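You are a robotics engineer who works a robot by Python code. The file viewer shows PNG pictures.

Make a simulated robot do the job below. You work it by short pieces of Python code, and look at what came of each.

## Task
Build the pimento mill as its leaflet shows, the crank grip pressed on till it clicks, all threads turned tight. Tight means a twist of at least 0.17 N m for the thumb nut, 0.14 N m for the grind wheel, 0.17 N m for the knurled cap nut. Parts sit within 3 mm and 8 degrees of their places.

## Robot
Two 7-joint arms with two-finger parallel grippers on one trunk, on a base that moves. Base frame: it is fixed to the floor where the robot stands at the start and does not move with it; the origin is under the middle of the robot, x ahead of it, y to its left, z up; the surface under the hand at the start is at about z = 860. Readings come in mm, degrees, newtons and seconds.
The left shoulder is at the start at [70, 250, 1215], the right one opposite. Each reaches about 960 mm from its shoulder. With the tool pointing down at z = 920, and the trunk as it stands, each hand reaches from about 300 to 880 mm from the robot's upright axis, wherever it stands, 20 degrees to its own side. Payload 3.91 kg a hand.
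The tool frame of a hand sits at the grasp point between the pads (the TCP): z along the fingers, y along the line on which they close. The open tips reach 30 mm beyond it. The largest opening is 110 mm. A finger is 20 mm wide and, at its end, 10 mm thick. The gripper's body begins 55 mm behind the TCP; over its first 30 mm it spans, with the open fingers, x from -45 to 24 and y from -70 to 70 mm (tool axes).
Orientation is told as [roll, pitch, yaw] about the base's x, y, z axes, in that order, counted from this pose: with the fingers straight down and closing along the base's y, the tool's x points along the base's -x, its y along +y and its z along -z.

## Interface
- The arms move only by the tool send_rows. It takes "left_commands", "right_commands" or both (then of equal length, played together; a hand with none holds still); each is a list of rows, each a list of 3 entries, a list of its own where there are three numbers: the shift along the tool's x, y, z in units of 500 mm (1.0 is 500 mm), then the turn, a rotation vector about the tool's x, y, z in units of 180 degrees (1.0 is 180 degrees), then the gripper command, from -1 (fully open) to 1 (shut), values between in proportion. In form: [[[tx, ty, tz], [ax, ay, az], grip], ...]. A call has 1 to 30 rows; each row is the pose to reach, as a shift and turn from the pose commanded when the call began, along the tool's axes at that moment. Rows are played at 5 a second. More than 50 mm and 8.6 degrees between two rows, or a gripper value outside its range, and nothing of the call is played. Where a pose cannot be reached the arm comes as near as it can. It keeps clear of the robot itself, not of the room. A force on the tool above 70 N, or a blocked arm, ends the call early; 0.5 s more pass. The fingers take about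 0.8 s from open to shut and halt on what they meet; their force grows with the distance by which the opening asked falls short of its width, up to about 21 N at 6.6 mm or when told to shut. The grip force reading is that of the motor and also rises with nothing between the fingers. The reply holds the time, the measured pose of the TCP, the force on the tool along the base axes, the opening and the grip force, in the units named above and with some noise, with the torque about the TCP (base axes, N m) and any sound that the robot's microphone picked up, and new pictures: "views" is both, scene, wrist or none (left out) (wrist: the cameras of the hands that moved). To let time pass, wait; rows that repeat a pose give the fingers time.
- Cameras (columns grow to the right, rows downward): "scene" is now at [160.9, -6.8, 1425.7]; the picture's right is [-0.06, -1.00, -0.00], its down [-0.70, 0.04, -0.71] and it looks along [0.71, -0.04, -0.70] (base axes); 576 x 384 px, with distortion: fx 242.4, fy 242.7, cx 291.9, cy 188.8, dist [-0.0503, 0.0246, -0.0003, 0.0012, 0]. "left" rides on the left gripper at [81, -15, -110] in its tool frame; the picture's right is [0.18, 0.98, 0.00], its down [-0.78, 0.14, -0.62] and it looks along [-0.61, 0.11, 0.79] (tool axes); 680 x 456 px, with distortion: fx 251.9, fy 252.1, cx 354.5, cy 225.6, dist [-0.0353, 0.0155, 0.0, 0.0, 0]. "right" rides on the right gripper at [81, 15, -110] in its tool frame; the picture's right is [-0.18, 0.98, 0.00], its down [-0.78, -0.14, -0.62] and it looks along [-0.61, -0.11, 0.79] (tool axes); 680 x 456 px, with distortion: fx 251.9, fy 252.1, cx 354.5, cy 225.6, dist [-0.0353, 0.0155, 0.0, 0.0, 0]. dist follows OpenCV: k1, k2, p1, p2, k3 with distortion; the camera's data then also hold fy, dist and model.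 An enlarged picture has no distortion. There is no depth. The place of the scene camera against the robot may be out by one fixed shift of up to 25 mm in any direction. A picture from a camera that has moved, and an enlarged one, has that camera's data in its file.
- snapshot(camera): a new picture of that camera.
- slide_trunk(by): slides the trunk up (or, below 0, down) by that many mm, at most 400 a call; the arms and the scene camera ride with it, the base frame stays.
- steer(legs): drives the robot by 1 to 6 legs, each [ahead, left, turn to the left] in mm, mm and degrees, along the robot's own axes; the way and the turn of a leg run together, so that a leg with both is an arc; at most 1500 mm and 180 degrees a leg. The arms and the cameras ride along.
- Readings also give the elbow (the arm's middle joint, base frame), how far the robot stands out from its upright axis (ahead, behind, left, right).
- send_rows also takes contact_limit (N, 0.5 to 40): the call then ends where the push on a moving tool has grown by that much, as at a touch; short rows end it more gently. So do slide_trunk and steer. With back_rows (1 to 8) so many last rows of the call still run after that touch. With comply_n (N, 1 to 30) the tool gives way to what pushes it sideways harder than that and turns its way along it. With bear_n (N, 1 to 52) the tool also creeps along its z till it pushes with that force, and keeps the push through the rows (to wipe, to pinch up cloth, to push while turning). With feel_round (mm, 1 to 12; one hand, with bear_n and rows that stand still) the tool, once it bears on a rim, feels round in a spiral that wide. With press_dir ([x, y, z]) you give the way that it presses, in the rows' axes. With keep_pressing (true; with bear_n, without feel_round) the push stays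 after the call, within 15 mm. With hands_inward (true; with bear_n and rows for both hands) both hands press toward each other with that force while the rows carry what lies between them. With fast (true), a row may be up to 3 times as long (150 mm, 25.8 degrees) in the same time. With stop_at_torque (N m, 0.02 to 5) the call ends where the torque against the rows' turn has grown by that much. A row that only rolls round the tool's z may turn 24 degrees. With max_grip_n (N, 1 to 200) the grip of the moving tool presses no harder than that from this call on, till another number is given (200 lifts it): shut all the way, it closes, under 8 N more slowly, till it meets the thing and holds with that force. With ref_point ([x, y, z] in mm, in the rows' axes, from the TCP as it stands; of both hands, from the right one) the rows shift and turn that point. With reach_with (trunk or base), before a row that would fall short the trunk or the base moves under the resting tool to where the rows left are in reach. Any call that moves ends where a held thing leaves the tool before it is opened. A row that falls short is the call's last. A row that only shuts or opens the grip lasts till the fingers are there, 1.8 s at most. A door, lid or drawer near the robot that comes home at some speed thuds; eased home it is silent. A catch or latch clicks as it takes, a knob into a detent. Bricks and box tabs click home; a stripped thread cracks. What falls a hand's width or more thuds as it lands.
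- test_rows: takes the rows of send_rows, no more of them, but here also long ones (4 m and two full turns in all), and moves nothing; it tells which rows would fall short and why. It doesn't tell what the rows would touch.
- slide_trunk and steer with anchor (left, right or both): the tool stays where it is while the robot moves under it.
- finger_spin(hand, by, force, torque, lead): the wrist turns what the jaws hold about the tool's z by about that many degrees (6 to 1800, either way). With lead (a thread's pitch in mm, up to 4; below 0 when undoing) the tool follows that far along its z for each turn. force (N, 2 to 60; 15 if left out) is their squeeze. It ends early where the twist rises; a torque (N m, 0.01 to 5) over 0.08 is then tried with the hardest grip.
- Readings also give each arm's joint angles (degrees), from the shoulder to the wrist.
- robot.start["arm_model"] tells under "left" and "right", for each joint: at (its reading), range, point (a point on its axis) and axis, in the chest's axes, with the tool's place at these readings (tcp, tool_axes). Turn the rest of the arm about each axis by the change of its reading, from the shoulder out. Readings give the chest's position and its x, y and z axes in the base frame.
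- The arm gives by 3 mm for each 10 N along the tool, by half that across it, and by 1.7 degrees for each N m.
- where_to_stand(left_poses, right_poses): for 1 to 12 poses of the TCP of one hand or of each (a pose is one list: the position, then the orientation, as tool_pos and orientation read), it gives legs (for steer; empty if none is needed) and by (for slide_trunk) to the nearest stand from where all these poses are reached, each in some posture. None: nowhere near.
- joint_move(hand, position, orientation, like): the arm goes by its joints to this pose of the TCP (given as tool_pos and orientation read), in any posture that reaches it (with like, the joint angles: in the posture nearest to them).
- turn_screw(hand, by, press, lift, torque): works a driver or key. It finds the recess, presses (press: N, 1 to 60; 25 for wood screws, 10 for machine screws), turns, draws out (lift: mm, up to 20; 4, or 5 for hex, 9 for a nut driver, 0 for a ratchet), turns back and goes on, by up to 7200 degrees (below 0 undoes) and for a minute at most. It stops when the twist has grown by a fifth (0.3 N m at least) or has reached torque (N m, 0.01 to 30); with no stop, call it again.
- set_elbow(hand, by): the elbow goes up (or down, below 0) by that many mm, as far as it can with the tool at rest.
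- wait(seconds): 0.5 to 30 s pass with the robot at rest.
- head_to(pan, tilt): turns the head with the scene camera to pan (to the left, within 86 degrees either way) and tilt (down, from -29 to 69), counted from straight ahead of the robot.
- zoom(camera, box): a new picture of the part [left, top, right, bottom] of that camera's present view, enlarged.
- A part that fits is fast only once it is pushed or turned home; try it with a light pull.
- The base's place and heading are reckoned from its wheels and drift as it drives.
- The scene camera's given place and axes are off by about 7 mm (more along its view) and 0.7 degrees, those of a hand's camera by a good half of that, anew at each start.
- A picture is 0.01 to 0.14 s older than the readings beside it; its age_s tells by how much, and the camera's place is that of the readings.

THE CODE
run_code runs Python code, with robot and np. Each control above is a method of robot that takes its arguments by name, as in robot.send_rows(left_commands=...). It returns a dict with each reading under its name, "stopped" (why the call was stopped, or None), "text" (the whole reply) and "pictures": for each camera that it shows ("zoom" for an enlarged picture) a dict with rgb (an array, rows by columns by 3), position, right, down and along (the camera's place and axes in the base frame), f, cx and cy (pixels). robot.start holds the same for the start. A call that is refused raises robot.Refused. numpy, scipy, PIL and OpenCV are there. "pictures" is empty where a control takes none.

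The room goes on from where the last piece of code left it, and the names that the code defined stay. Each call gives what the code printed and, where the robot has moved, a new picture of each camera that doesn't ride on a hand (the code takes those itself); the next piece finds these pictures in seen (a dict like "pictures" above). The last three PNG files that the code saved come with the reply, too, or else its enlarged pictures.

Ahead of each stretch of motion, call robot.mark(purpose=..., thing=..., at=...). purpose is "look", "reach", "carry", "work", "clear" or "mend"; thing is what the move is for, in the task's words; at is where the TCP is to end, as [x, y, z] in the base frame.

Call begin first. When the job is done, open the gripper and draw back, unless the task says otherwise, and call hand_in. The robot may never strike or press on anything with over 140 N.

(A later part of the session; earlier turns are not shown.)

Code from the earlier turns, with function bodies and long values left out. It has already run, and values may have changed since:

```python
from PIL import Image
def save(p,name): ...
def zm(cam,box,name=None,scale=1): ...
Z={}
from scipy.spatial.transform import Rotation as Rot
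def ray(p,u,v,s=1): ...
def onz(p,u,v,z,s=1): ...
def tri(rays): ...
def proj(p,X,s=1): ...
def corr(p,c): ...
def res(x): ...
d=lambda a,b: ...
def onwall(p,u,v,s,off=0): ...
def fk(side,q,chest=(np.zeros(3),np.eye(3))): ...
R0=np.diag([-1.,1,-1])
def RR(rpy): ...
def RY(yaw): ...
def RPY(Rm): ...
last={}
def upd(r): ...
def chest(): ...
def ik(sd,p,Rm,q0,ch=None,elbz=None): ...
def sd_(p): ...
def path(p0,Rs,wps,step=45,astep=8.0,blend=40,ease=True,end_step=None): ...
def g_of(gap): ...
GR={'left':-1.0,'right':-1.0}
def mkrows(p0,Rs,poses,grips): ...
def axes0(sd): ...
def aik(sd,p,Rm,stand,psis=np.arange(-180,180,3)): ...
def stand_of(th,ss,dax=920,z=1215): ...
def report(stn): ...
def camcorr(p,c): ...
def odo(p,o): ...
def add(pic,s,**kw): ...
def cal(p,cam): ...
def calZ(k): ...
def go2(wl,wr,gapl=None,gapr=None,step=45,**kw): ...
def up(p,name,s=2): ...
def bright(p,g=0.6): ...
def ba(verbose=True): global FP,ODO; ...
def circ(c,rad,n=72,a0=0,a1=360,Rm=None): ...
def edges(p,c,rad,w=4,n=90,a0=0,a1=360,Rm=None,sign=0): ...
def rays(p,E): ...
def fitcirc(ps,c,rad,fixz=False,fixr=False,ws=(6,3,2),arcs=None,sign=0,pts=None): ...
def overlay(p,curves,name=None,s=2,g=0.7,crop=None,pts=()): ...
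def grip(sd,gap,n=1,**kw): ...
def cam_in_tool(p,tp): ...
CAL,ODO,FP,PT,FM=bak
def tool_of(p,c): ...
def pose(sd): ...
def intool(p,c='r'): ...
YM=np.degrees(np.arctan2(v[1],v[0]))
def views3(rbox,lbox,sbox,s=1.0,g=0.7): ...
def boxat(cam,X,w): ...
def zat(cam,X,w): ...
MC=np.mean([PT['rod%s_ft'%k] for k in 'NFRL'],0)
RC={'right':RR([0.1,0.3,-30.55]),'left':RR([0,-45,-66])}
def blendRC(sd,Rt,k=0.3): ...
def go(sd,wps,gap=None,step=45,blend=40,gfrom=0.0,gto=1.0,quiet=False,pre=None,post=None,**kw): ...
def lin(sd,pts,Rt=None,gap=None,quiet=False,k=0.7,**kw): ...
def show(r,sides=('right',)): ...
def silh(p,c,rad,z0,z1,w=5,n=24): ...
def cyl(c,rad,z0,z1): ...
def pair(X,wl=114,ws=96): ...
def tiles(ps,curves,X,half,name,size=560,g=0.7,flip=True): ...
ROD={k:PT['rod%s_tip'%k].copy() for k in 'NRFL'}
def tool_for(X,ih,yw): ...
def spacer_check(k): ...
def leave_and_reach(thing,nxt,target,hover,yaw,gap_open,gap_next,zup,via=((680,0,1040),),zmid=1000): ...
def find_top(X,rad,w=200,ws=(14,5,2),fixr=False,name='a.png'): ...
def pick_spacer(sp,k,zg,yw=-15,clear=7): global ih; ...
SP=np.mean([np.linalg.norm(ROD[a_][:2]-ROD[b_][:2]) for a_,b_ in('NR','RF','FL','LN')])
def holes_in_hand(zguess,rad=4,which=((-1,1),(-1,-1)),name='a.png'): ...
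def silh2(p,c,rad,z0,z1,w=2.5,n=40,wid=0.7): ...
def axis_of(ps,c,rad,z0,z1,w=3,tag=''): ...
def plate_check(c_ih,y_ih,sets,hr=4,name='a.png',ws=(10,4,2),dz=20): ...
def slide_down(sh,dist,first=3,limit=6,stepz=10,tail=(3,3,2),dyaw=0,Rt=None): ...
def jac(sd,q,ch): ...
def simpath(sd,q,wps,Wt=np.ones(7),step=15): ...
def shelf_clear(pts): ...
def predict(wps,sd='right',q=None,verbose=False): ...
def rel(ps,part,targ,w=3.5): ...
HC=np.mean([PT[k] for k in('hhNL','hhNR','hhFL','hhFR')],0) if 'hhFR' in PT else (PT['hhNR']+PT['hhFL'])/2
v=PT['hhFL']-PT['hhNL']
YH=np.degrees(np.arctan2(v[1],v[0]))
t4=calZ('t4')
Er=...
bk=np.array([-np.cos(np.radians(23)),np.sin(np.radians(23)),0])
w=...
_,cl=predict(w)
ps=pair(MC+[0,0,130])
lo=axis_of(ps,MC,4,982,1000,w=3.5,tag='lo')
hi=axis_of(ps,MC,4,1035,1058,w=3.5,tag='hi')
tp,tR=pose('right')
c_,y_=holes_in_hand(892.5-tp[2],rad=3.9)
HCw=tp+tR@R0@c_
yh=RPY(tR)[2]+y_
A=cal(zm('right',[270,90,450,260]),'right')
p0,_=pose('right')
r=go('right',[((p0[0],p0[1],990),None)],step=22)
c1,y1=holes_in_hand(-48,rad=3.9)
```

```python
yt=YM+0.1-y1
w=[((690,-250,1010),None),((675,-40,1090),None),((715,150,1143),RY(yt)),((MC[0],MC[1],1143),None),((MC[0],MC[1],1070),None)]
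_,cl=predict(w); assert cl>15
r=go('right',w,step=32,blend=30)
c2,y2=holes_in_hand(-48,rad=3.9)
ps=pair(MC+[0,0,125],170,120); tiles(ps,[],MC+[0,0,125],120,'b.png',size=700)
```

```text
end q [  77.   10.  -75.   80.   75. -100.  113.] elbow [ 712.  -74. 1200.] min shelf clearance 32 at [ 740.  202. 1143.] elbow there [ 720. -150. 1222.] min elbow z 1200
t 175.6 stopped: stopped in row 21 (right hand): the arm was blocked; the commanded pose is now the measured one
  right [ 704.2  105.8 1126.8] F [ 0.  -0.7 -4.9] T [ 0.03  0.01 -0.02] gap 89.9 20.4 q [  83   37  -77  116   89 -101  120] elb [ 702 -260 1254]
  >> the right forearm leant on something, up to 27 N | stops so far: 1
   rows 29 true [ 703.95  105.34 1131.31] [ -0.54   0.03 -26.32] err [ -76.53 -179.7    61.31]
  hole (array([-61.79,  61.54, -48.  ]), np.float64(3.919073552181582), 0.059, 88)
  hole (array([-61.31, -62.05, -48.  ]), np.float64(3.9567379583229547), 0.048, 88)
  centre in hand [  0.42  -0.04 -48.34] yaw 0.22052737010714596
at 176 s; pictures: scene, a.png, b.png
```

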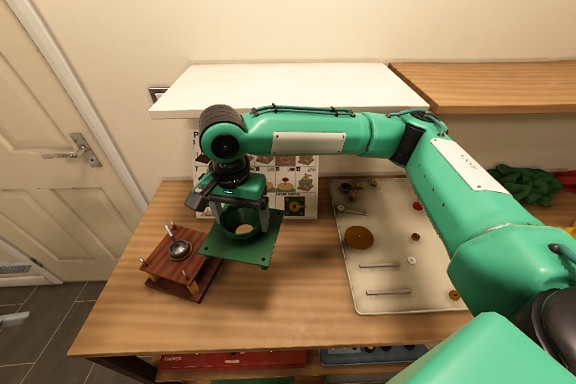

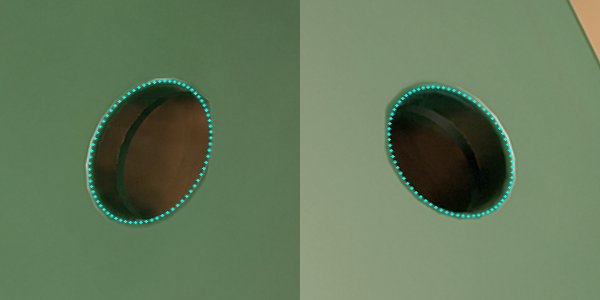

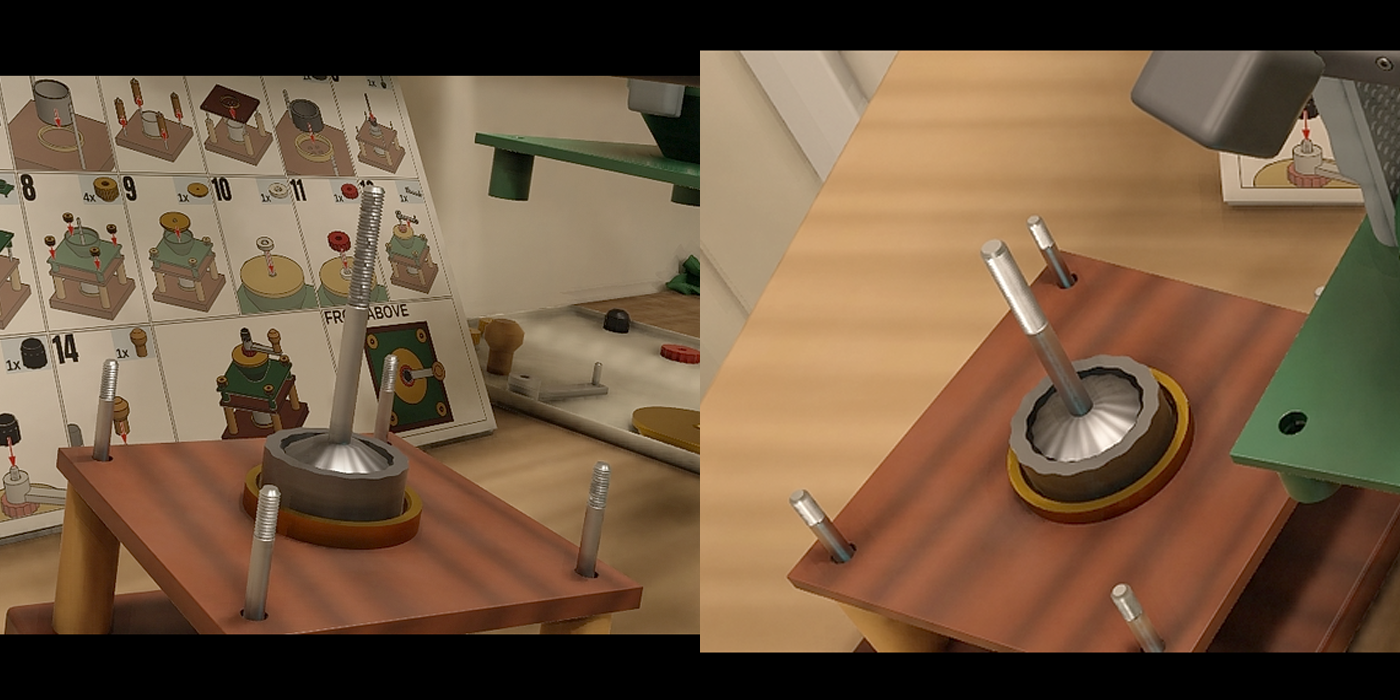

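```python
def simpath(sd,q,wps,step=15,lim=100.5):
    ch=chest(); q=np.array(q,float); p,Rm,_=fk(sd,q,ch); out=[]
    for pt,Rt in path(p,Rm,wps,step=step,astep=3,ease=False):
        for it in range(3):
            p,Rm,J=jac(sd,q,ch); e=np.r_[pt-p,np.degrees(Rot.from_matrix(Rt@Rm.T).as_rotvec())]
            q=q+np.linalg.pinv(J)@e
            if q[5]<-lim and it<2:
                nv=np.linalg.svd(J)[2][-1]; q=q+nv*np.clip((-lim-q[5])/nv[5],-5,5)
        out.append((q.copy(),fk(sd,q,ch)))
    return out
def shelf_clear(pts):
    S,E,W=pts[1],pts[3],pts[5]; best=1e9
    for a_,b_,r0,r1 in((S,E,70,70),(E,W,70,48)):
        for u in np.linspace(0,1,15):
            s_,d_,z_=sd_(a_+(b_-a_)*u); dd=np.array([max(s_-436,0),max(d_-294,0),max(1284-z_,z_-1303,0)])
            best=min(best,np.linalg.norm(dd)-(r0+(r1-r0)*u))
    return best
print('replay'); predict([((690,-250,1010),None),((675,-40,1090),None),((704,105,1131),None)],q=[55,86,-69,92,88,-76,33])
print('shaft carry'); predict([((982,-290,1017),None),((800,-235,1018),None),((685,-140,1025),None),((700,90,1095),None),((MC[0],MC[1],1095),RY(YM+8)),((MC[0],MC[1],1081),None)],q=[66,57,-69,61,78,-84,30])
print('now',shelf_clear(fk('right',last['right_joint angles'],chest())[2]),sd_(last['right_elbow']))
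w=[((680,140,1085),RY(yt)),((640,245,1090),None),((690,338,1131),None),((MC[0],MC[1],1131),None),((MC[0],MC[1],1070),None)]
for x in simpath('right',last['right_joint angles'],w)[::2]: print(np.round(x[1][0]),np.round(sd_(x[1][2][3])),round(shelf_clear(x[1][2])),np.round(x[0]))
```

```text
replay
end q [  83.   37.  -76.  115.   89. -100.  105.] elbow [ 702. -261. 1249.] min shelf clearance 1 at [ 704.  105. 1131.] elbow there [ 702. -261. 1249.] min elbow z 1211
shaft carry
end q [ 81.  10. -79.  80.  79. -98. 106.] elbow [ 718.  -77. 1226.] min shelf clearance 10 at [ 959. -283. 1017.] elbow there [ 608. -404. 1216.] min elbow z 1197
now -1.5402775842438814 [-101.78  355.55 1253.8 ]
[ 695.  114. 1118.] [ -91.  355. 1247.] 1 [  83.   35.  -78.  116.   88. -100.  122.]
[ 685.  132. 1098.] [ -75.  355. 1236.] 8 [ 81.  33. -79. 116.  86. -98. 127.]
[ 675.  153. 1087.] [ -52.  356. 1229.] 13 [ 80.  30. -80. 115.  84. -98. 130.]
[ 665.  180. 1087.] [ -24.  357. 1228.] 14 [ 80.  26. -81. 113.  84. -98. 132.]
[ 655.  207. 1088.] [   6.  361. 1228.] 17 [ 81.  21. -81. 111.  84. -98. 135.]
[ 648.  234. 1091.] [  33.  366. 1230.] 20 [ 81.  17. -81. 108.  84. -98. 136.]
[ 650.  259. 1097.] [  58.  372. 1234.] 22 [ 82.  14. -81. 104.  84. -99. 135.]
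[ 661.  283. 1107.] [  79.  378. 1242.] 24 [ 83.  11. -81.  99.  84. -99. 134.]
[ 673.  307. 1117.] [ 100.  385. 1250.] 27 [ 84.   8. -80.  93.  85. -99. 131.]
[ 689.  323. 1126.] [ 114.  390. 1257.] 30 [ 85.   5. -80.  88.  85. -99. 128.]
[ 709.  325. 1130.] [ 115.  391. 1261.] 29 [ 86.   5. -80.  85.  85. -99. 125.]
[ 733.  313. 1131.] [ 104.  386. 1263.] 24 [ 86.   7. -80.  83.  85. -99. 122.]
[ 758.  298. 1131.] [  92.  380. 1264.] 19 [ 86.   9. -79.  82.  85. -99. 118.]
[ 775.  288. 1122.] [  83.  377. 1260.] 17 [ 86.  10. -80.  80.  84. -98. 116.]
[ 780.  285. 1099.] [  80.  377. 1248.] 20 [ 84.  11. -81.  80.  83. -97. 115.]
[ 780.  285. 1070.] [  78.  378. 1233.] 28 [ 82.  11. -82.  80.  81. -95. 115.]
at 176 s; pictures: none, as the robot has not moved
```

```python
robot.mark(purpose='mend',thing='elbow, away from the wall shelf',at=[704,105,1131])
r=upd(robot.set_elbow(hand='right',by=-55)); show(r); print(shelf_clear(fk('right',last['right_joint angles'],chest())[2]))
RC['right']=pose('right')[1]
robot.mark(purpose='carry',thing='hopper',at=[MC[0],MC[1],1026])
w=[((678,145,1092),RY(yt)),((642,245,1095),None),((690,338,1130),None)]
r=go('right',w,step=30,blend=30); print(sd_(last['right_elbow']),shelf_clear(fk('right',last['right_joint angles'],chest())[2]))
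c2,y2=holes_in_hand(-48,rad=3.9)
ps=pair(MC+[-40,20,165],170,120); tiles(ps,[],MC+[-40,20,165],120,'b.png',size=700)
```

```text
t 176.6 stopped: 
  right [ 702.9  105.9 1126. ] F [ 0.  -0.7 -3.9] T [-0.01 -0.03 -0.01] gap 89.9 21.2 q [  75   35  -67  116   85 -108  120] elb [ 700 -249 1208]
  >> the right forearm leant on something, up to 4 N | stops so far: 1
30.903726792258354
t 180.2 stopped: 
  right [ 690.2  337.6 1126.1] F [ 0.4  0.2 -3.3] T [-0.02  0.01 -0.04] gap 89.9 20.8 q [  84    4  -78   87   83 -101  128] elb [ 714  -28 1246]
  >> stops so far: 1
   rows 12 true [ 691.39  336.83 1129.92] [  0.16   0.1  -31.33] err [ 1.39 -1.17 -0.08]
[ 127.22  394.02 1246.5 ] 39.71419729077893
  hole (array([-61.79,  61.51, -48.  ]), np.float64(3.890386648821763), 0.05, 85)
  hole (array([-61.31, -62.07, -48.  ]), np.float64(3.9709226246540257), 0.047, 87)
  centre in hand [  0.42  -0.07 -48.35] yaw 0.2222297082792353
at 180 s; pictures: scene, a.png, b.png
```

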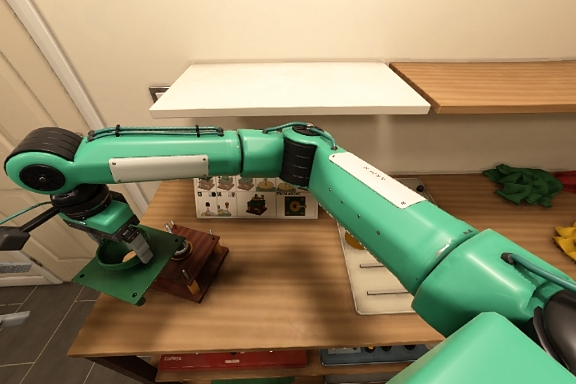

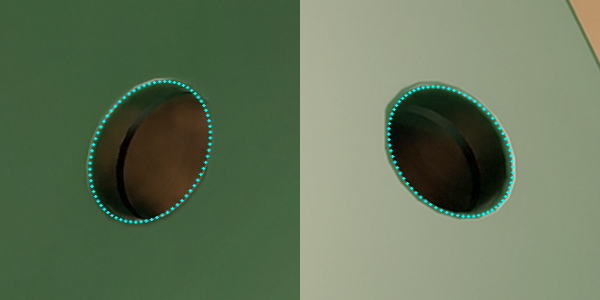

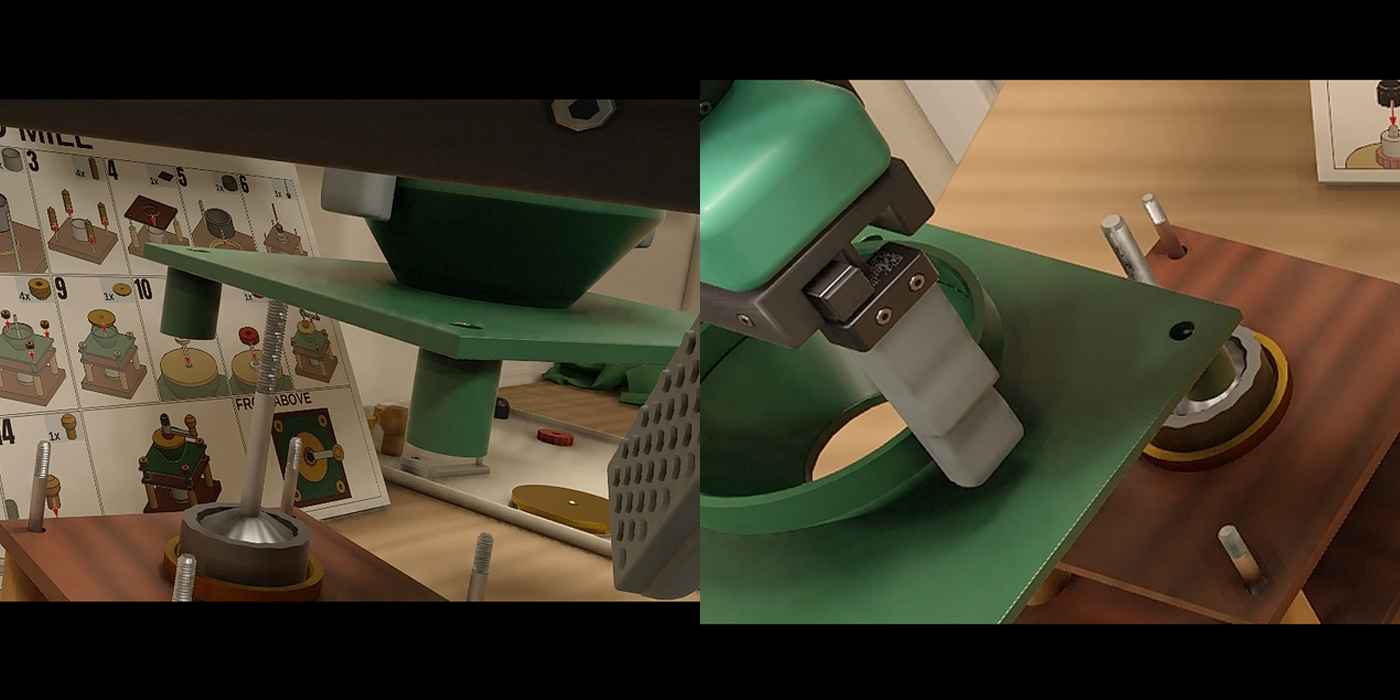

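```python
yt=YM+0.1-y2
w=[((MC[0],MC[1],1128),RY(yt)),((MC[0],MC[1],1070),None)]
_,cl=predict(w); assert cl>15
r=go('right',w,step=22,blend=10)
tp,tR=pose('right')
def legs_check(c_ih,y_ih,sets,lr=9,name='a.png'):
    tp,tR=pose('right'); M=tR@R0; Ry=Rot.from_euler('z',y_ih,degrees=True).as_matrix()
    HW={k:tp+M@(c_ih+[0,0,-22]+Ry@np.array([sx*SP/2,sy*SP/2,0])) for k,(sx,sy) in dict(N=(-1,-1),L=(-1,1),R=(1,-1),F=(1,1)).items()}
    C=tp+M@c_ih; A_=[];b_=[];rows=[]
    for cam,ks in sets.items():
        ims=[]
        for k,(z0,z1,l0,l1) in ks.items():
            p=cal(zat(cam,HW[k]-[0,0,10],114 if cam=='left' else 96),cam)
            zb=HW[k][2]-5
            oa,lat,qa=silh2(p,HW[k],lr,zb+l0,zb+l1,4); o,lat,q=silh2(p,ROD[k],3,z0,z1,3)
            rod=ROD[k]+o*lat; leg=HW[k]+oa*lat; e=(rod-leg)@lat; arm=HW[k]-C
            print(cam,k,'leg off %.2f q %.1f rod off %.2f q %.1f need %.2f'%(oa,qa,o,q,e))
            A_.append([lat[0],lat[1],(-arm[1]*lat[0]+arm[0]*lat[1])*np.pi/180]); b_.append(e)
            tiles([p],[cyl(leg,lr,zb+l0,zb+l1),cyl(rod,3,z0,z1)],HW[k]-[0,0,12],38,name,size=420); ims.append(np.array(Image.open(name)))
        rows.append(np.hstack(ims+[np.zeros((420,420,3),np.uint8)]*(3-len(ims))))
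    Image.fromarray(np.vstack(rows)).save(name)
    x,*_=np.linalg.lstsq(np.array(A_),np.array(b_),rcond=None); print('shift, turn',x,'resid',np.array(A_)@x-b_,'model',MC[:2]-C[:2],'z',C[2]); return x
x=legs_check(c2,y2,{'left':dict(F=(956,984,1,12),L=(956,984,1,12),N=(956,984,1,12)),'scene':dict(L=(953,975,0.5,6),N=(953,975,0.5,6),R=(953,975,0.5,6))})
```

```text
end q [ 81.  11. -81.  80.  80. -96. 114.] elbow [ 718.  -79. 1227.] min shelf clearance 20 at [ 768.  292. 1125.] elbow there [ 720.  -71. 1254.] min elbow z 1227
t 182.6 stopped: 
  right [ 780.1  284.  1066.4] F [ 0.3 -1.  -4.3] T [-0.01 -0.02  0.  ] gap 89.9 21.2 q [ 80  11 -80  81  79 -96 115] elb [ 717  -83 1222]
  >> stops so far: 1
   rows 10 true [ 779.12  283.01 1069.24] [  0.12   0.09 -31.37] err [-1.36 -2.02 -0.76]
left F leg off 0.37 q 6.3 rod off -0.57 q 7.7 need 1.30
left L leg off 0.36 q 23.8 rod off -1.22 q 13.8 need -0.06
left N leg off 0.22 q 15.8 rod off -0.61 q 6.0 need 0.64
scene L leg off 0.17 q 2.8 rod off 0.06 q 4.4 need 1.08
scene N leg off 0.20 q 20.7 rod off -0.66 q 11.6 need -0.18
scene R leg off 0.79 q 3.2 rod off -0.35 q 2.9 need 0.61
shift, turn [0.4  0.97 0.61] resid [-0.03 -0.03 -0.02 -0.17 -0.05  0.23] model [1.05 2.17] z 1020.8915475374811
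at 183 s; pictures: scene, a.png
```

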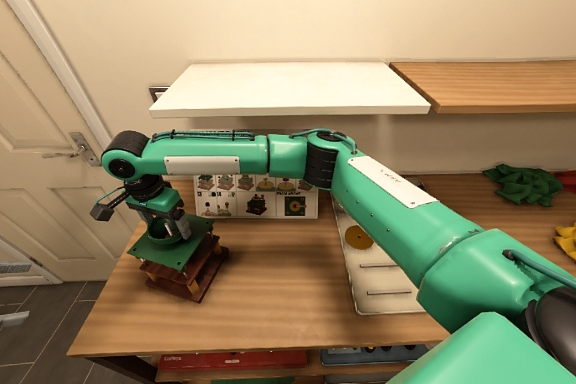

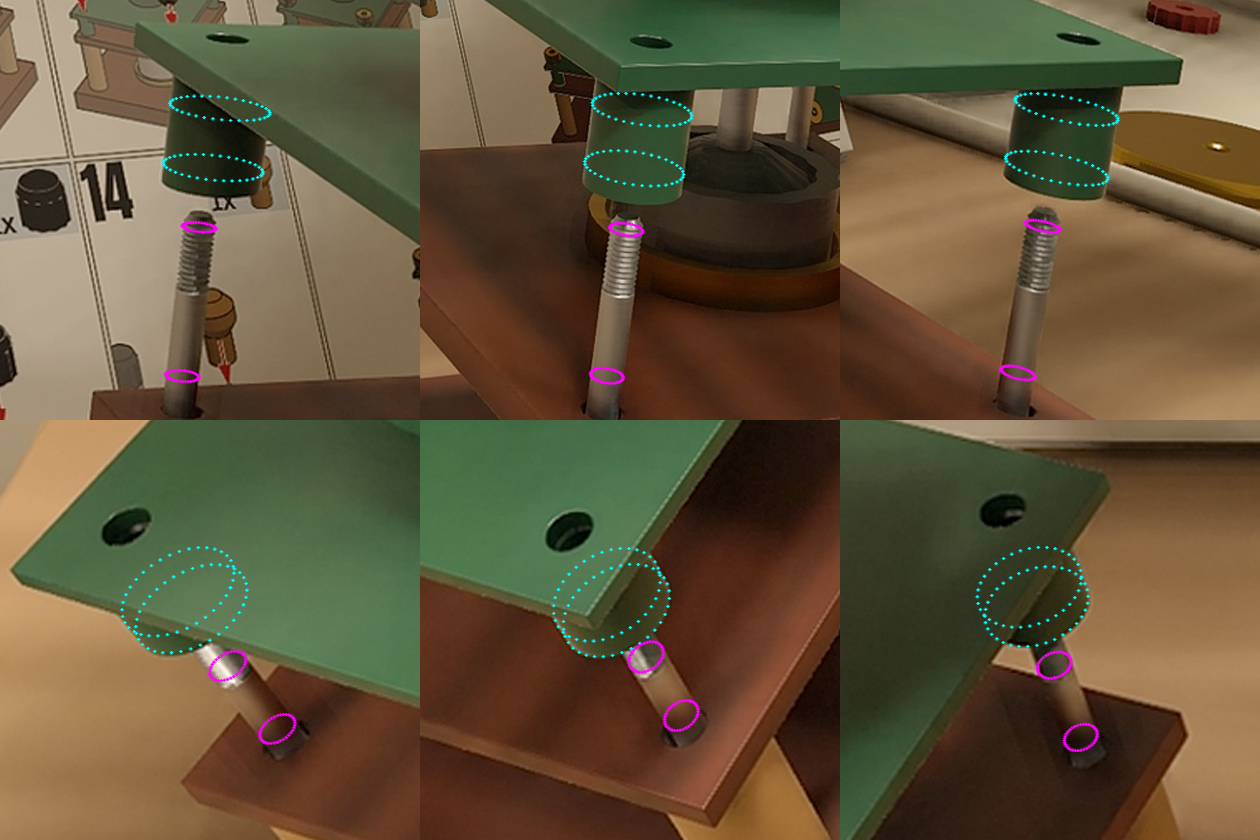

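```python
r=slide_down(x[:2],43,first=2,dyaw=x[2],limit=7)
ps=pair(MC+[0,0,95],170,120); tiles(ps,[],MC+[0,0,95],120,'b.png',size=700)
```

```text
t 185.0 stopped: 
  right [ 778.6  285.5 1022.8] F [-0.1  1.7 -0.1] T [ 0.06 -0.03 -0.04] gap 89.9 20.9 q [ 77  11 -82  80  76 -93 114] elb [ 715  -82 1199]
  >> stops so far: 1
   true [ 779.24  285.39 1026.2 ] [  0.01   0.14 -30.53]
   went 43.03679793037418
at 185 s; pictures: scene, b.png
```

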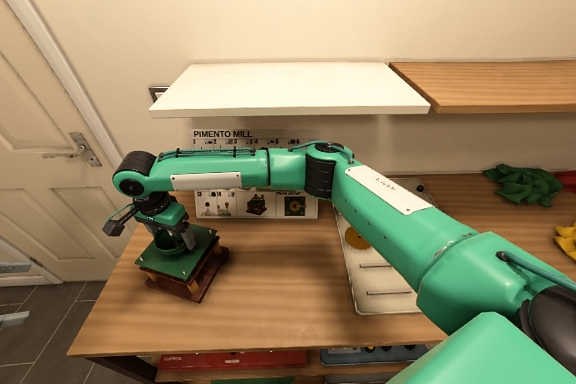

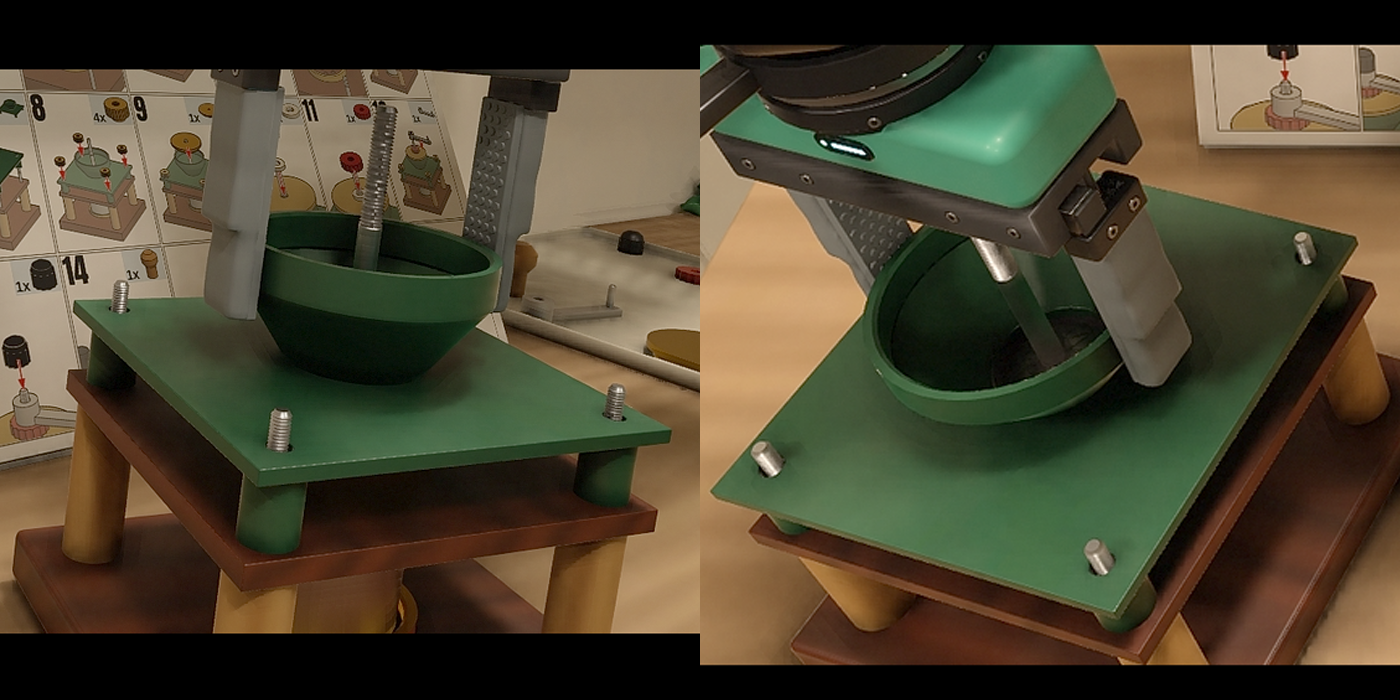

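```python
YM=-30.45
UM=np.array([np.cos(np.radians(YM)),np.sin(np.radians(YM)),0]); VM=np.array([-UM[1],UM[0],0])
tp,_=pose('right'); NA=PT['nutA']+[1,-0.3,0]
w=[((tp[0],tp[1],1058),None),(np.array([tp[0],tp[1],1059])-45*UM,None),((670,120,1050),None),((620,-150,990),None),((NA[0],NA[1],965),RY(-15)),((NA[0],NA[1],925),None)]
_,cl=predict(w); assert cl>15
robot.mark(purpose='clear',thing='hopper',at=[tp[0],tp[1],1058]); grip('right',106)
robot.mark(purpose='reach',thing='thumb nut',at=[NA[0],NA[1],899])
r=go('right',w,gap=44,gfrom=0.35,gto=0.7,blend=20)
A=cal(zat('right',NA,114),'right'); overlay(A,[circ(NA,12.5)],'a.png',s=1.5)
ps=pair(ROD['L']-[0,0,5]); tiles([ps[0]],[],ROD['L']-[0,0,5],12,'b.png',size=500)
Cc=cal(zat('left',MC+[0,0,160],114),'left'); tiles([Cc],[],MC+[0,0,158],30,'c.png',size=600)
```

```text
end q [  53.  118. -102.  128.   73.  -44.   46.] elbow [ 290. -515. 1384.] min shelf clearance 38 at [ 694.  184. 1053.] elbow there [ 712. -185. 1200.] min elbow z 1197
t 185.7 stopped: 
  right [ 779.4  286.1 1022.6] F [-0.7  0.6  0.2] T [-0.03  0.02 -0.01] gap 106.0 0.0 q [ 77  11 -82  80  76 -93 114] elb [ 714  -84 1199]
  >> stops so far: 1
t 191.3 stopped: 
  right [ 516.6 -398.4  920.3] F [-0.2  0.2 -0.7] T [ 0.03  0.03 -0.02] gap 44.0 0.1 q [  52  117 -102  129   72  -44   48] elb [ 295 -518 1380]
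  >> stops so far: 1
   rows 22 true [ 517.12 -397.71  922.  ] [  0.26   0.09 -14.83] err [ 0.87  1.1  -3.  ]
at 191 s; pictures: scene, a.png, b.png, c.png
```

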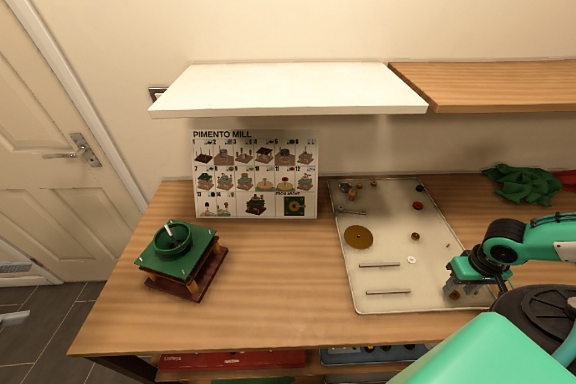

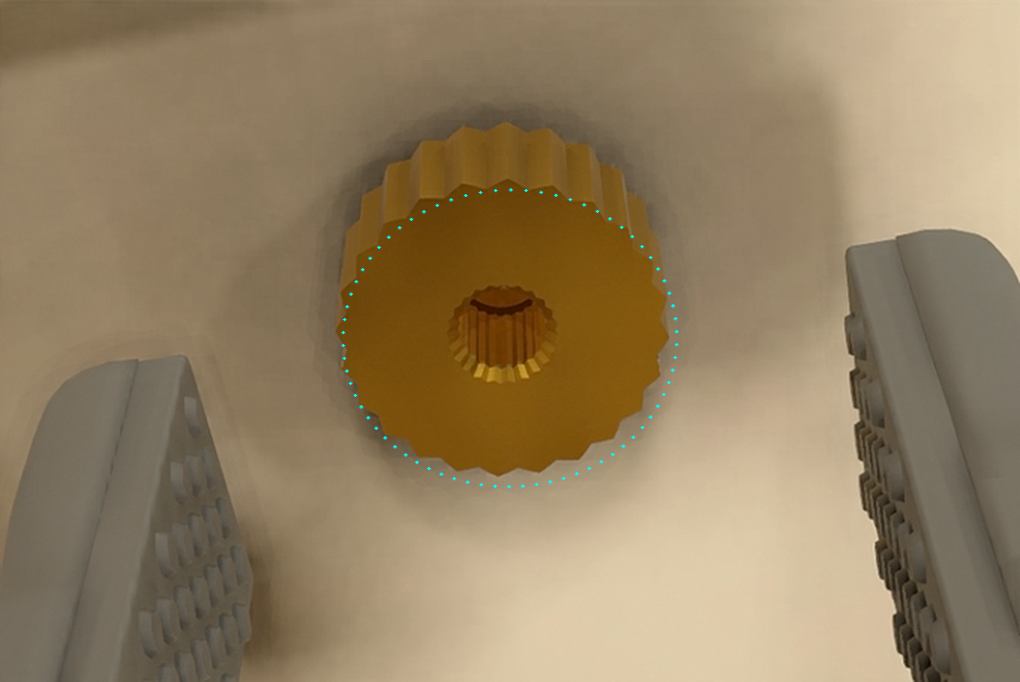

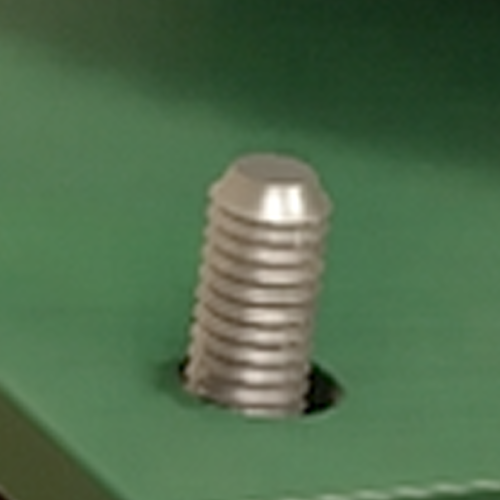

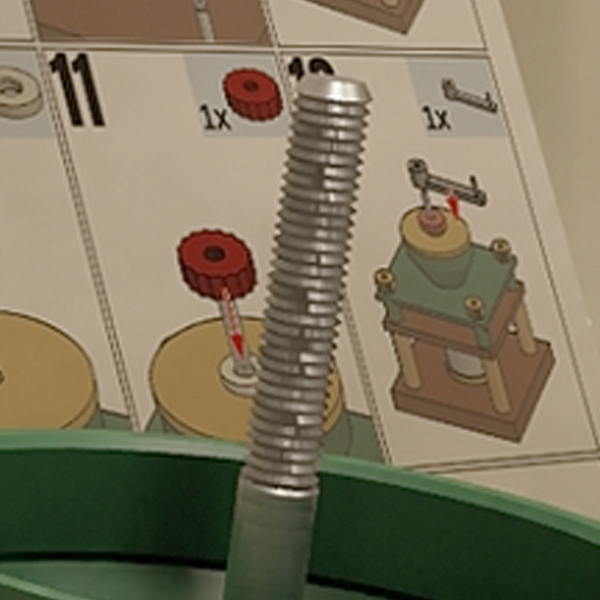

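```python
def pick_nut(X,yaw=-15,zg=898.5,rad=12.0,ztop=880.7,w=114):
    A=cal(zat('right',X*[1,1,0]+[0,0,ztop],w),'right'); f=fitcirc([A],X*[1,1,0]+[0,0,ztop],rad,fixz=True,ws=(20,8,4,3)); print('nut',f)
    assert abs(f[1]-rad)<0.5
    c=f[0]; tp,_=pose('right')
    r=go('right',[((c[0],c[1],min(tp[2]-4,zg+15)),RY(yaw)),((c[0],c[1],zg),None)],step=16,blend=6,post=(None,4))
    gi=intool(zm('right',[300,130,420,230])); tp,_=pose('right')
    g=fitcirc([gi],[0,0,ztop-zg],rad,fixz=True,ws=(20,8,4,3)); print('in hand',g,'z by pose',ztop-tp[2])
    overlay(gi,[circ(*g[:2])],'a.png',s=1.5)
    return f,g,r
f,g,r=pick_nut(NA)
```

```text
nut (array([ 515.24, -398.96,  880.7 ]), np.float64(12.10585634637289), 0.191, 88)
t 193.5 stopped: 
  right [ 515.2 -397.7  894.5] F [-0.5  0.2  0.5] T [0.01 0.   0.01] gap 24.4 20.7 q [  52  114 -106  126   68  -41   50] elb [ 309 -524 1373]
  >> stops so far: 1
   rows 8 true [ 514.92 -398.7   898.33] [  0.21   0.15 -14.78] err [-0.32  0.26 -0.17]
in hand (array([ -0.06,   0.01, -17.8 ]), np.float64(12.183162194014821), 0.16, 86) z by pose -17.63169298578748
at 194 s; pictures: scene, a.png
```

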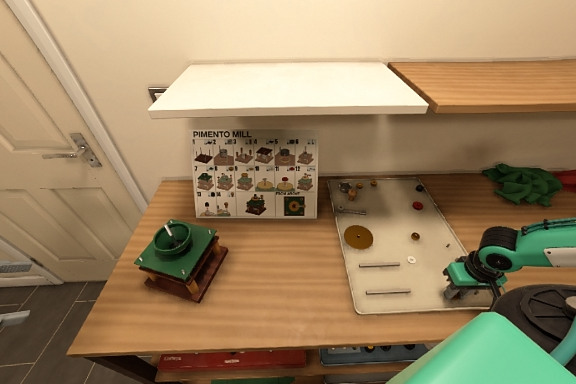

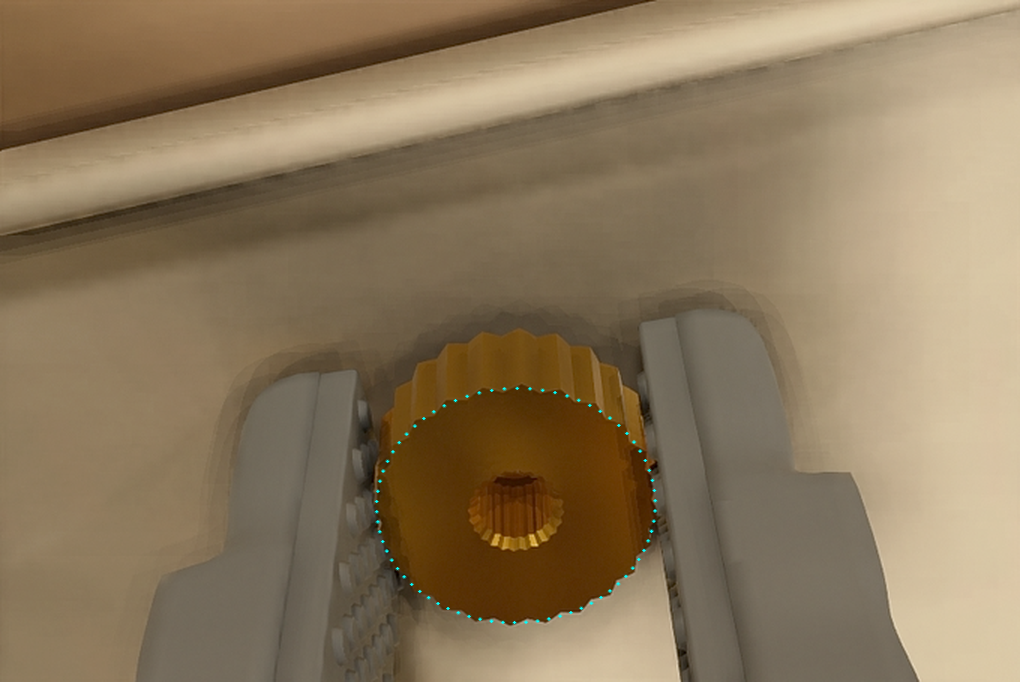

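```python
gi=intool(Z['r14'])
for uv in[(385,587),(1080,502),(322,692),(1171,615),(700,547)]:
    o,d=ray(gi,*uv,2); print(o+d*(-24-o[0])/d[0])
NHI=g[0].copy()
k='N'; yw=150
tgt=ROD[k]+[0,0,33+24]
p0,_=pose('right')
w=[((p0[0],p0[1],960),None),((610,-120,1010),RY(50)),((670,150,1045),RY(120)),(tgt,RY(yw))]
predict(w)
```

```text
[-24.   -53.93  57.  ]
[-24.    54.38  56.62]
[-24.   -53.71  74.67]
[-24.    54.14  75.06]
[-24.    -0.65  56.26]
end q [ 77.  14. -82.  96.  78. -96. -54.] elbow [ 714. -105. 1202.] min shelf clearance 46 at [ 685.  219. 1045.] elbow there [ 713. -149. 1196.] min elbow z 1183
at 194 s; pictures: none, as the robot has not moved
```

```python
robot.mark(purpose='carry',thing='thumb nut',at=[ROD[k][0],ROD[k][1],1018])
r=go('right',w,step=36,blend=30)
tp,tR=pose('right')
Hh=cal(zat('right',ROD[k]+[0,0,15],114),'right'); ps=pair(ROD[k]+[0,0,12])
tiles([Hh]+list(ps),[circ(tp+tR@R0@NHI,12.1),cyl(ROD[k],3,977.7,987)],ROD[k]+[0,0,14],32,'a.png',size=520)
```

```text
t 199.6 stopped: 
  right [ 695.8  263.1 1042.4] F [ 0.4 -0.7 -0.8] T [-0.03  0.    0.02] gap 24.4 20.9 q [ 78  14 -83  97  78 -95 -53] elb [ 717 -107 1206]
  >> stops so far: 1
   rows 25 true [ 695.85  261.84 1045.62] [  0.05   0.05 149.93] err [ 0.27 -1.51  1.32]
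at 200 s; pictures: scene, a.png
```

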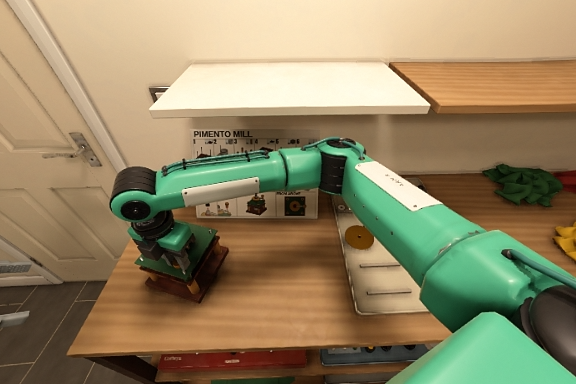

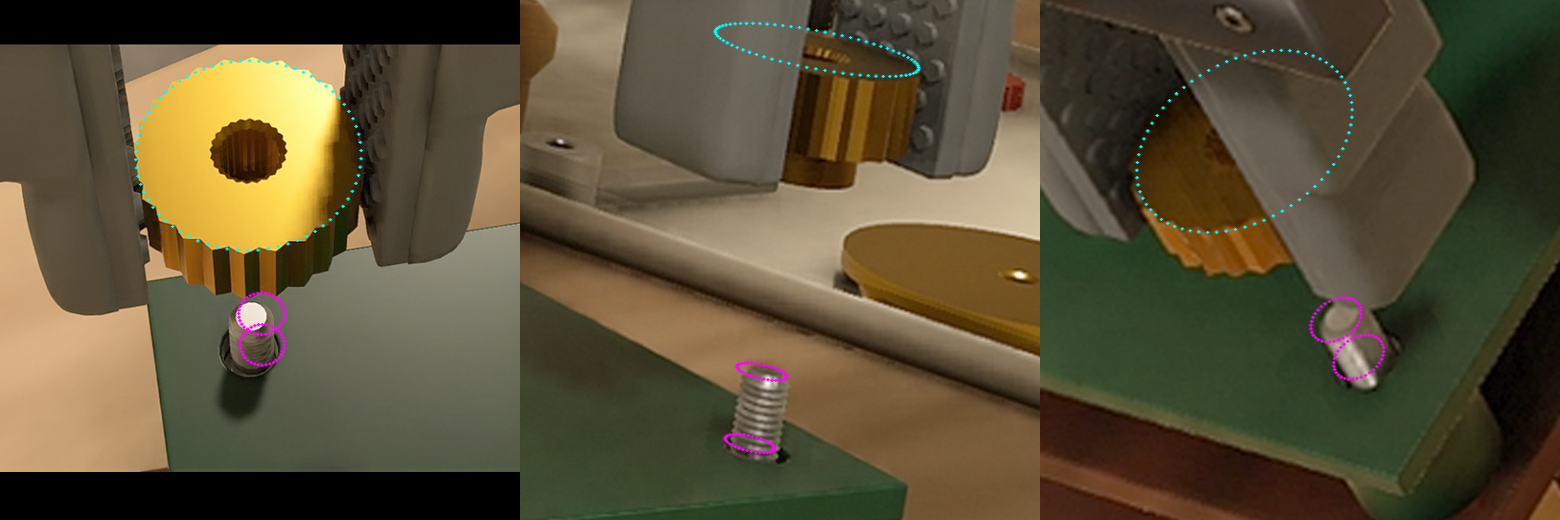

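```python
def tipfind(X,name=None):
    """flat tip of a rod in the right camera, in the level frame of the hand's camera pose"""
    p=cal(zat('right',X,114),'right'); best=None
    for dx in(-2,-1,0,1,2):
        for dy in(-2,-1,0,1,2):
            try: f=fitcirc([p],X+[dx,dy,0],1.9,fixz=True,fixr=False,ws=(5,2))
            except Exception: continue
            if 1.6<f[1]<2.2 and f[3]>70 and (best is None or f[2]<best[2]): best=f
    return best,p
def nut_over(k,kn,ih,name='a.png'):
    tp,tR=pose('right')
    f,p=tipfind(ROD[k]); f2,p2=tipfind(ROD[kn]); print('tips',f,f2)
    o=p['position']; s=SP/np.linalg.norm(f[0]-f2[0]); T=o+(f[0]-o)*s
    gi=intool(zm('right',[300,130,420,230])); g=fitcirc([gi],ih,12.1,fixz=True,ws=(8,4,3)); nut=tp+tR@R0@g[0]; bot=nut+15.3*tR[:,2]
    print('scale',s,'tip',T,'nut bottom',bot,'in hand',g)
    L=cal(zat('left',ROD[k]+[0,0,12],114),'left')
    ob,lat,q=silh2(L,ROD[k],3,979,986,3); oa,_,qa=silh2(L,bot,7,bot[2]+0.5,bot[2]+2,3)
    print('left need %.2f (q %.1f %.1f)'%((ROD[k]+ob*lat-bot-oa*lat)@lat,qa,q),'hand says %.2f'%((T-bot)@lat))
    ims=[]
    for pp,cv_,X,h in((p,[circ(*f[:2],n=24)],f[0],8),(p2,[circ(*f2[:2],n=24)],f2[0],8),(L,[cyl(bot+oa*lat,7,bot[2],bot[2]+2),cyl(ROD[k]+ob*lat,3,979,986)],ROD[k]+[0,0,12],25)):
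        tiles([pp],cv_,X,h,name,size=420); ims.append(np.array(Image.open(name)))
    Image.fromarray(np.hstack(ims)).save(name)
    print('shift',T-bot); return T-bot
dv=nut_over('N','L',NHI)
```

```text
tips (array([695.12, 261.92, 987.3 ]), np.float64(2.008338797071053), 0.022, 90) (array([758.44, 369.66, 987.17]), np.float64(1.998009669175239), 0.018, 90)
scale 0.9910639643385809 tip [695.7  261.47 988.78] nut bottom [ 695.93  261.84 1012.52] in hand (array([ -0.03,  -0.07, -17.8 ]), np.float64(12.24096325127539), 0.156, 85)
left need -0.68 (q 3.4 5.3) hand says -0.30
shift [ -0.22  -0.37 -23.73]
at 200 s; pictures: a.png
```

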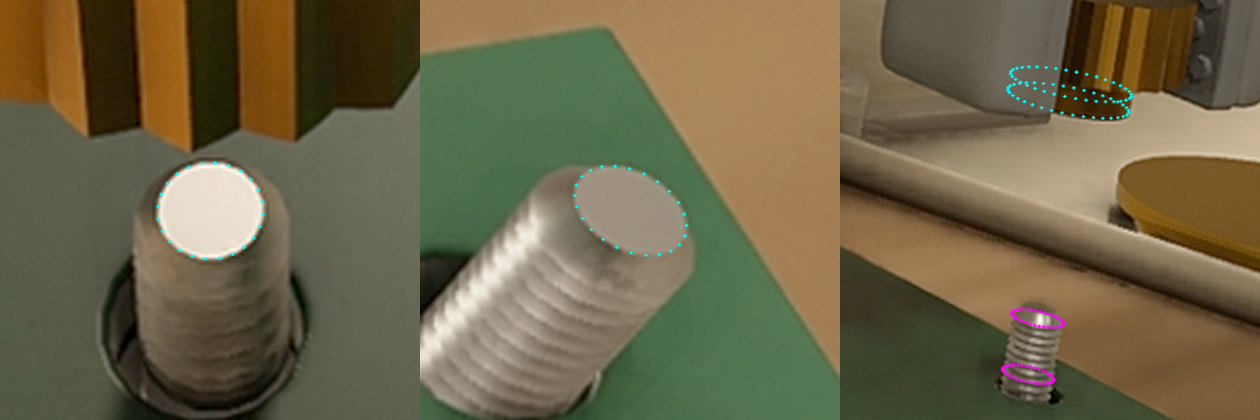

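```python
r=slide_down([-0.35,-0.4],30,first=8,limit=4,stepz=7,tail=(2,2,2,2))
L=cal(zat('left',ROD['N']+[0,0,5],114),'left'); tiles([L],[],ROD['N']+[0,0,3],25,'a.png',size=600)
```

```text
t 202.2 stopped: stopped in row 8 (right hand): the force on the tool changed by as much as was asked; the commanded pose now l
  right [ 696.3  262.6 1012.2] F [-0.8  2.6 -0.5] T [0.03 0.04 0.02] gap 24.1 20.5 q [ 75  15 -85  97  76 -93 -54] elb [ 714 -111 1187]
  >> stops so far: 1
   true [ 695.06  263.36 1013.2 ] [  0.04  -0.15 150.01]
   went 32.41452668979616
at 202 s; pictures: scene, a.png
```

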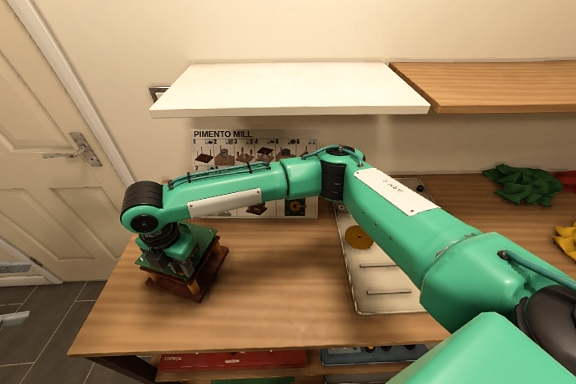

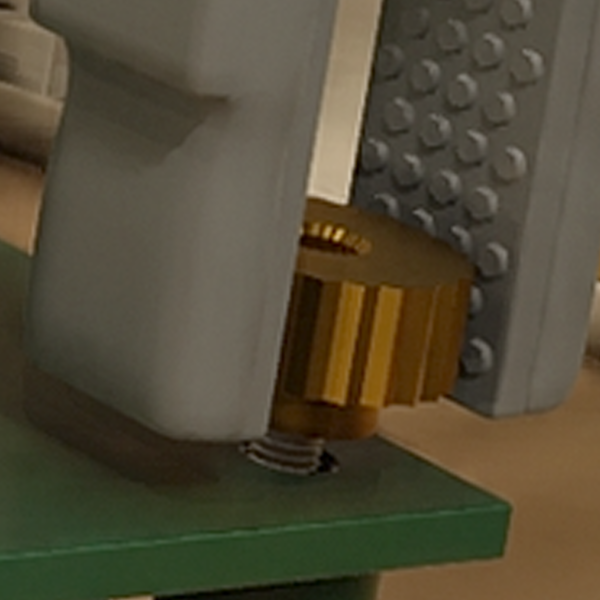

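```python
def roll(deg,shift=(0,0),step=22,**kw):
    n=int(np.ceil(abs(deg)/step)); Rs=RC['right']; sh=Rs.T@np.array([shift[0],shift[1],0.])
    rows=[]
    for i in range(n):
        a=deg*(i+1)/n; rows.append([list(map(float,sh/500)),[0,0,float(a/180)],GR['right']])
    r=upd(robot.send_rows(right_commands=rows,**kw)); p,Rm=pose('right'); RC['right']=Rm; show(r); print('   true',p,RPY(Rm)); return r
robot.mark(purpose='work',thing='thumb nut',at=[ROD['N'][0],ROD['N'][1],1010])
try:
    r=roll(176,shift=(-0.1,0.35),bear_n=3,stop_at_torque=0.15)
except robot.Refused as e: print('refused',e)
L=cal(zat('left',ROD['N']+[0,0,5],114),'left'); tiles([L],[],ROD['N']+[0,0,3],25,'a.png',size=600)
```

```text
t 204.4 stopped: 
  right [ 696.4  262.4 1011.7] F [-1.4  4.1 -0.9] T [ 0.04 -0.01  0.04] gap 24.1 20.7 q [  59   10  -65   97   59 -110  116] elb [ 672  -92 1085]
  >> stops so far: 1
   true [ 696.27  260.89 1013.03] [ -0.01  -0.02 -26.33]
at 204 s; pictures: scene, a.png
```

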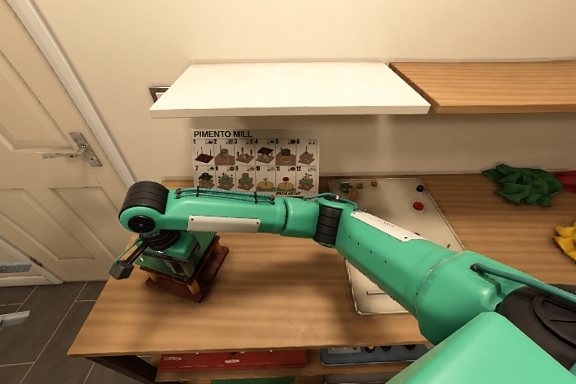

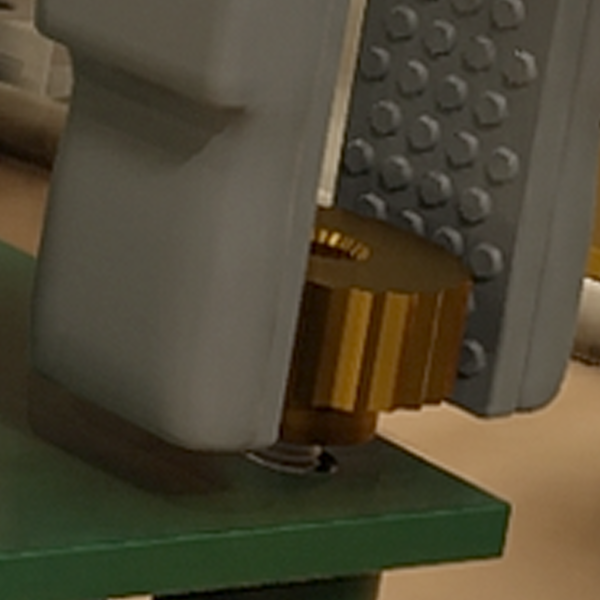

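```python
r=roll(30,shift=(-0.2,0.6),step=15,stop_at_torque=0.15)
r=upd(robot.finger_spin(hand='right',by=1500,force=15,torque=0.25,lead=1.0)); show(r); print(r['text'][-700:])
p,Rm=pose('right'); RC['right']=Rm; print(p,RPY(Rm))
L=cal(zat('left',ROD['N']+[0,0,5],114),'left'); tiles([L],[],ROD['N']+[0,0,3],25,'a.png',size=600)
```

```text
t 205.2 stopped: 
  right [ 695.7  262.7 1011.2] F [-2.6  0.2  0.1] T [ 0.09 -0.04  0.01] gap 24.1 20.8 q [  66   13  -73   96   67 -103  149] elb [ 695 -104 1126]
  >> stops so far: 1
   true [ 695.56  261.56 1012.52] [ -0.25   0.18 -56.39]
t 268.1 stopped: 
  right [ 696.8  262.1 1007.1] F [ 0.5 -0.1  0.4] T [0.   0.   0.02] gap 37.9 0.1 q [  53    7  -57   96   52 -116  151] elb [ 648  -77 1052]
  >> stops so far: 1 | fingers rolled: 1090.0 | strokes: 7
ft_elbow: [248.8, 741.0, 1227.6]
right_tool_pos: [696.8, 262.1, 1007.1]
right_orientation: [-0.5, 0.1, -66.7]
right_ft_force: [0.5, -0.1, 0.4]
right_mean force: [-0.39, -0.12, -0.3]
right_ft_torque: [0.0, 0.0, 0.02]
right_finger_gap: 37.9
right_grasp_force: 0.1
right_joint angles: [52.7, 7.1, -57.4, 96.3, 52.2, -115.5, 151.3]
right_elbow: [648.3, -76.9, 1052.3]
trunk travel left (down, up): [-720.0, 220.0]
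robot x, y, heading: [196.3, 94.3, 15.4]
stands out: [646.0, 290.0, 693.0, 352.0]
chest position: [194.5, 95.1, 1286.0]
chest axes: [[0.9643, 0.2648, -0.0038], [-0.2648, 0.9643, -0.0016], [0.0032, 0.0025, 1.0]]
head pan, tilt: [-29.9, 42.1]
stops so far: 1
fingers rolled: 1090.0
strokes: 7
[ 697.44  260.1  1010.75] [ -0.44  -0.02 -66.67]
at 268 s; pictures: scene, a.png
```

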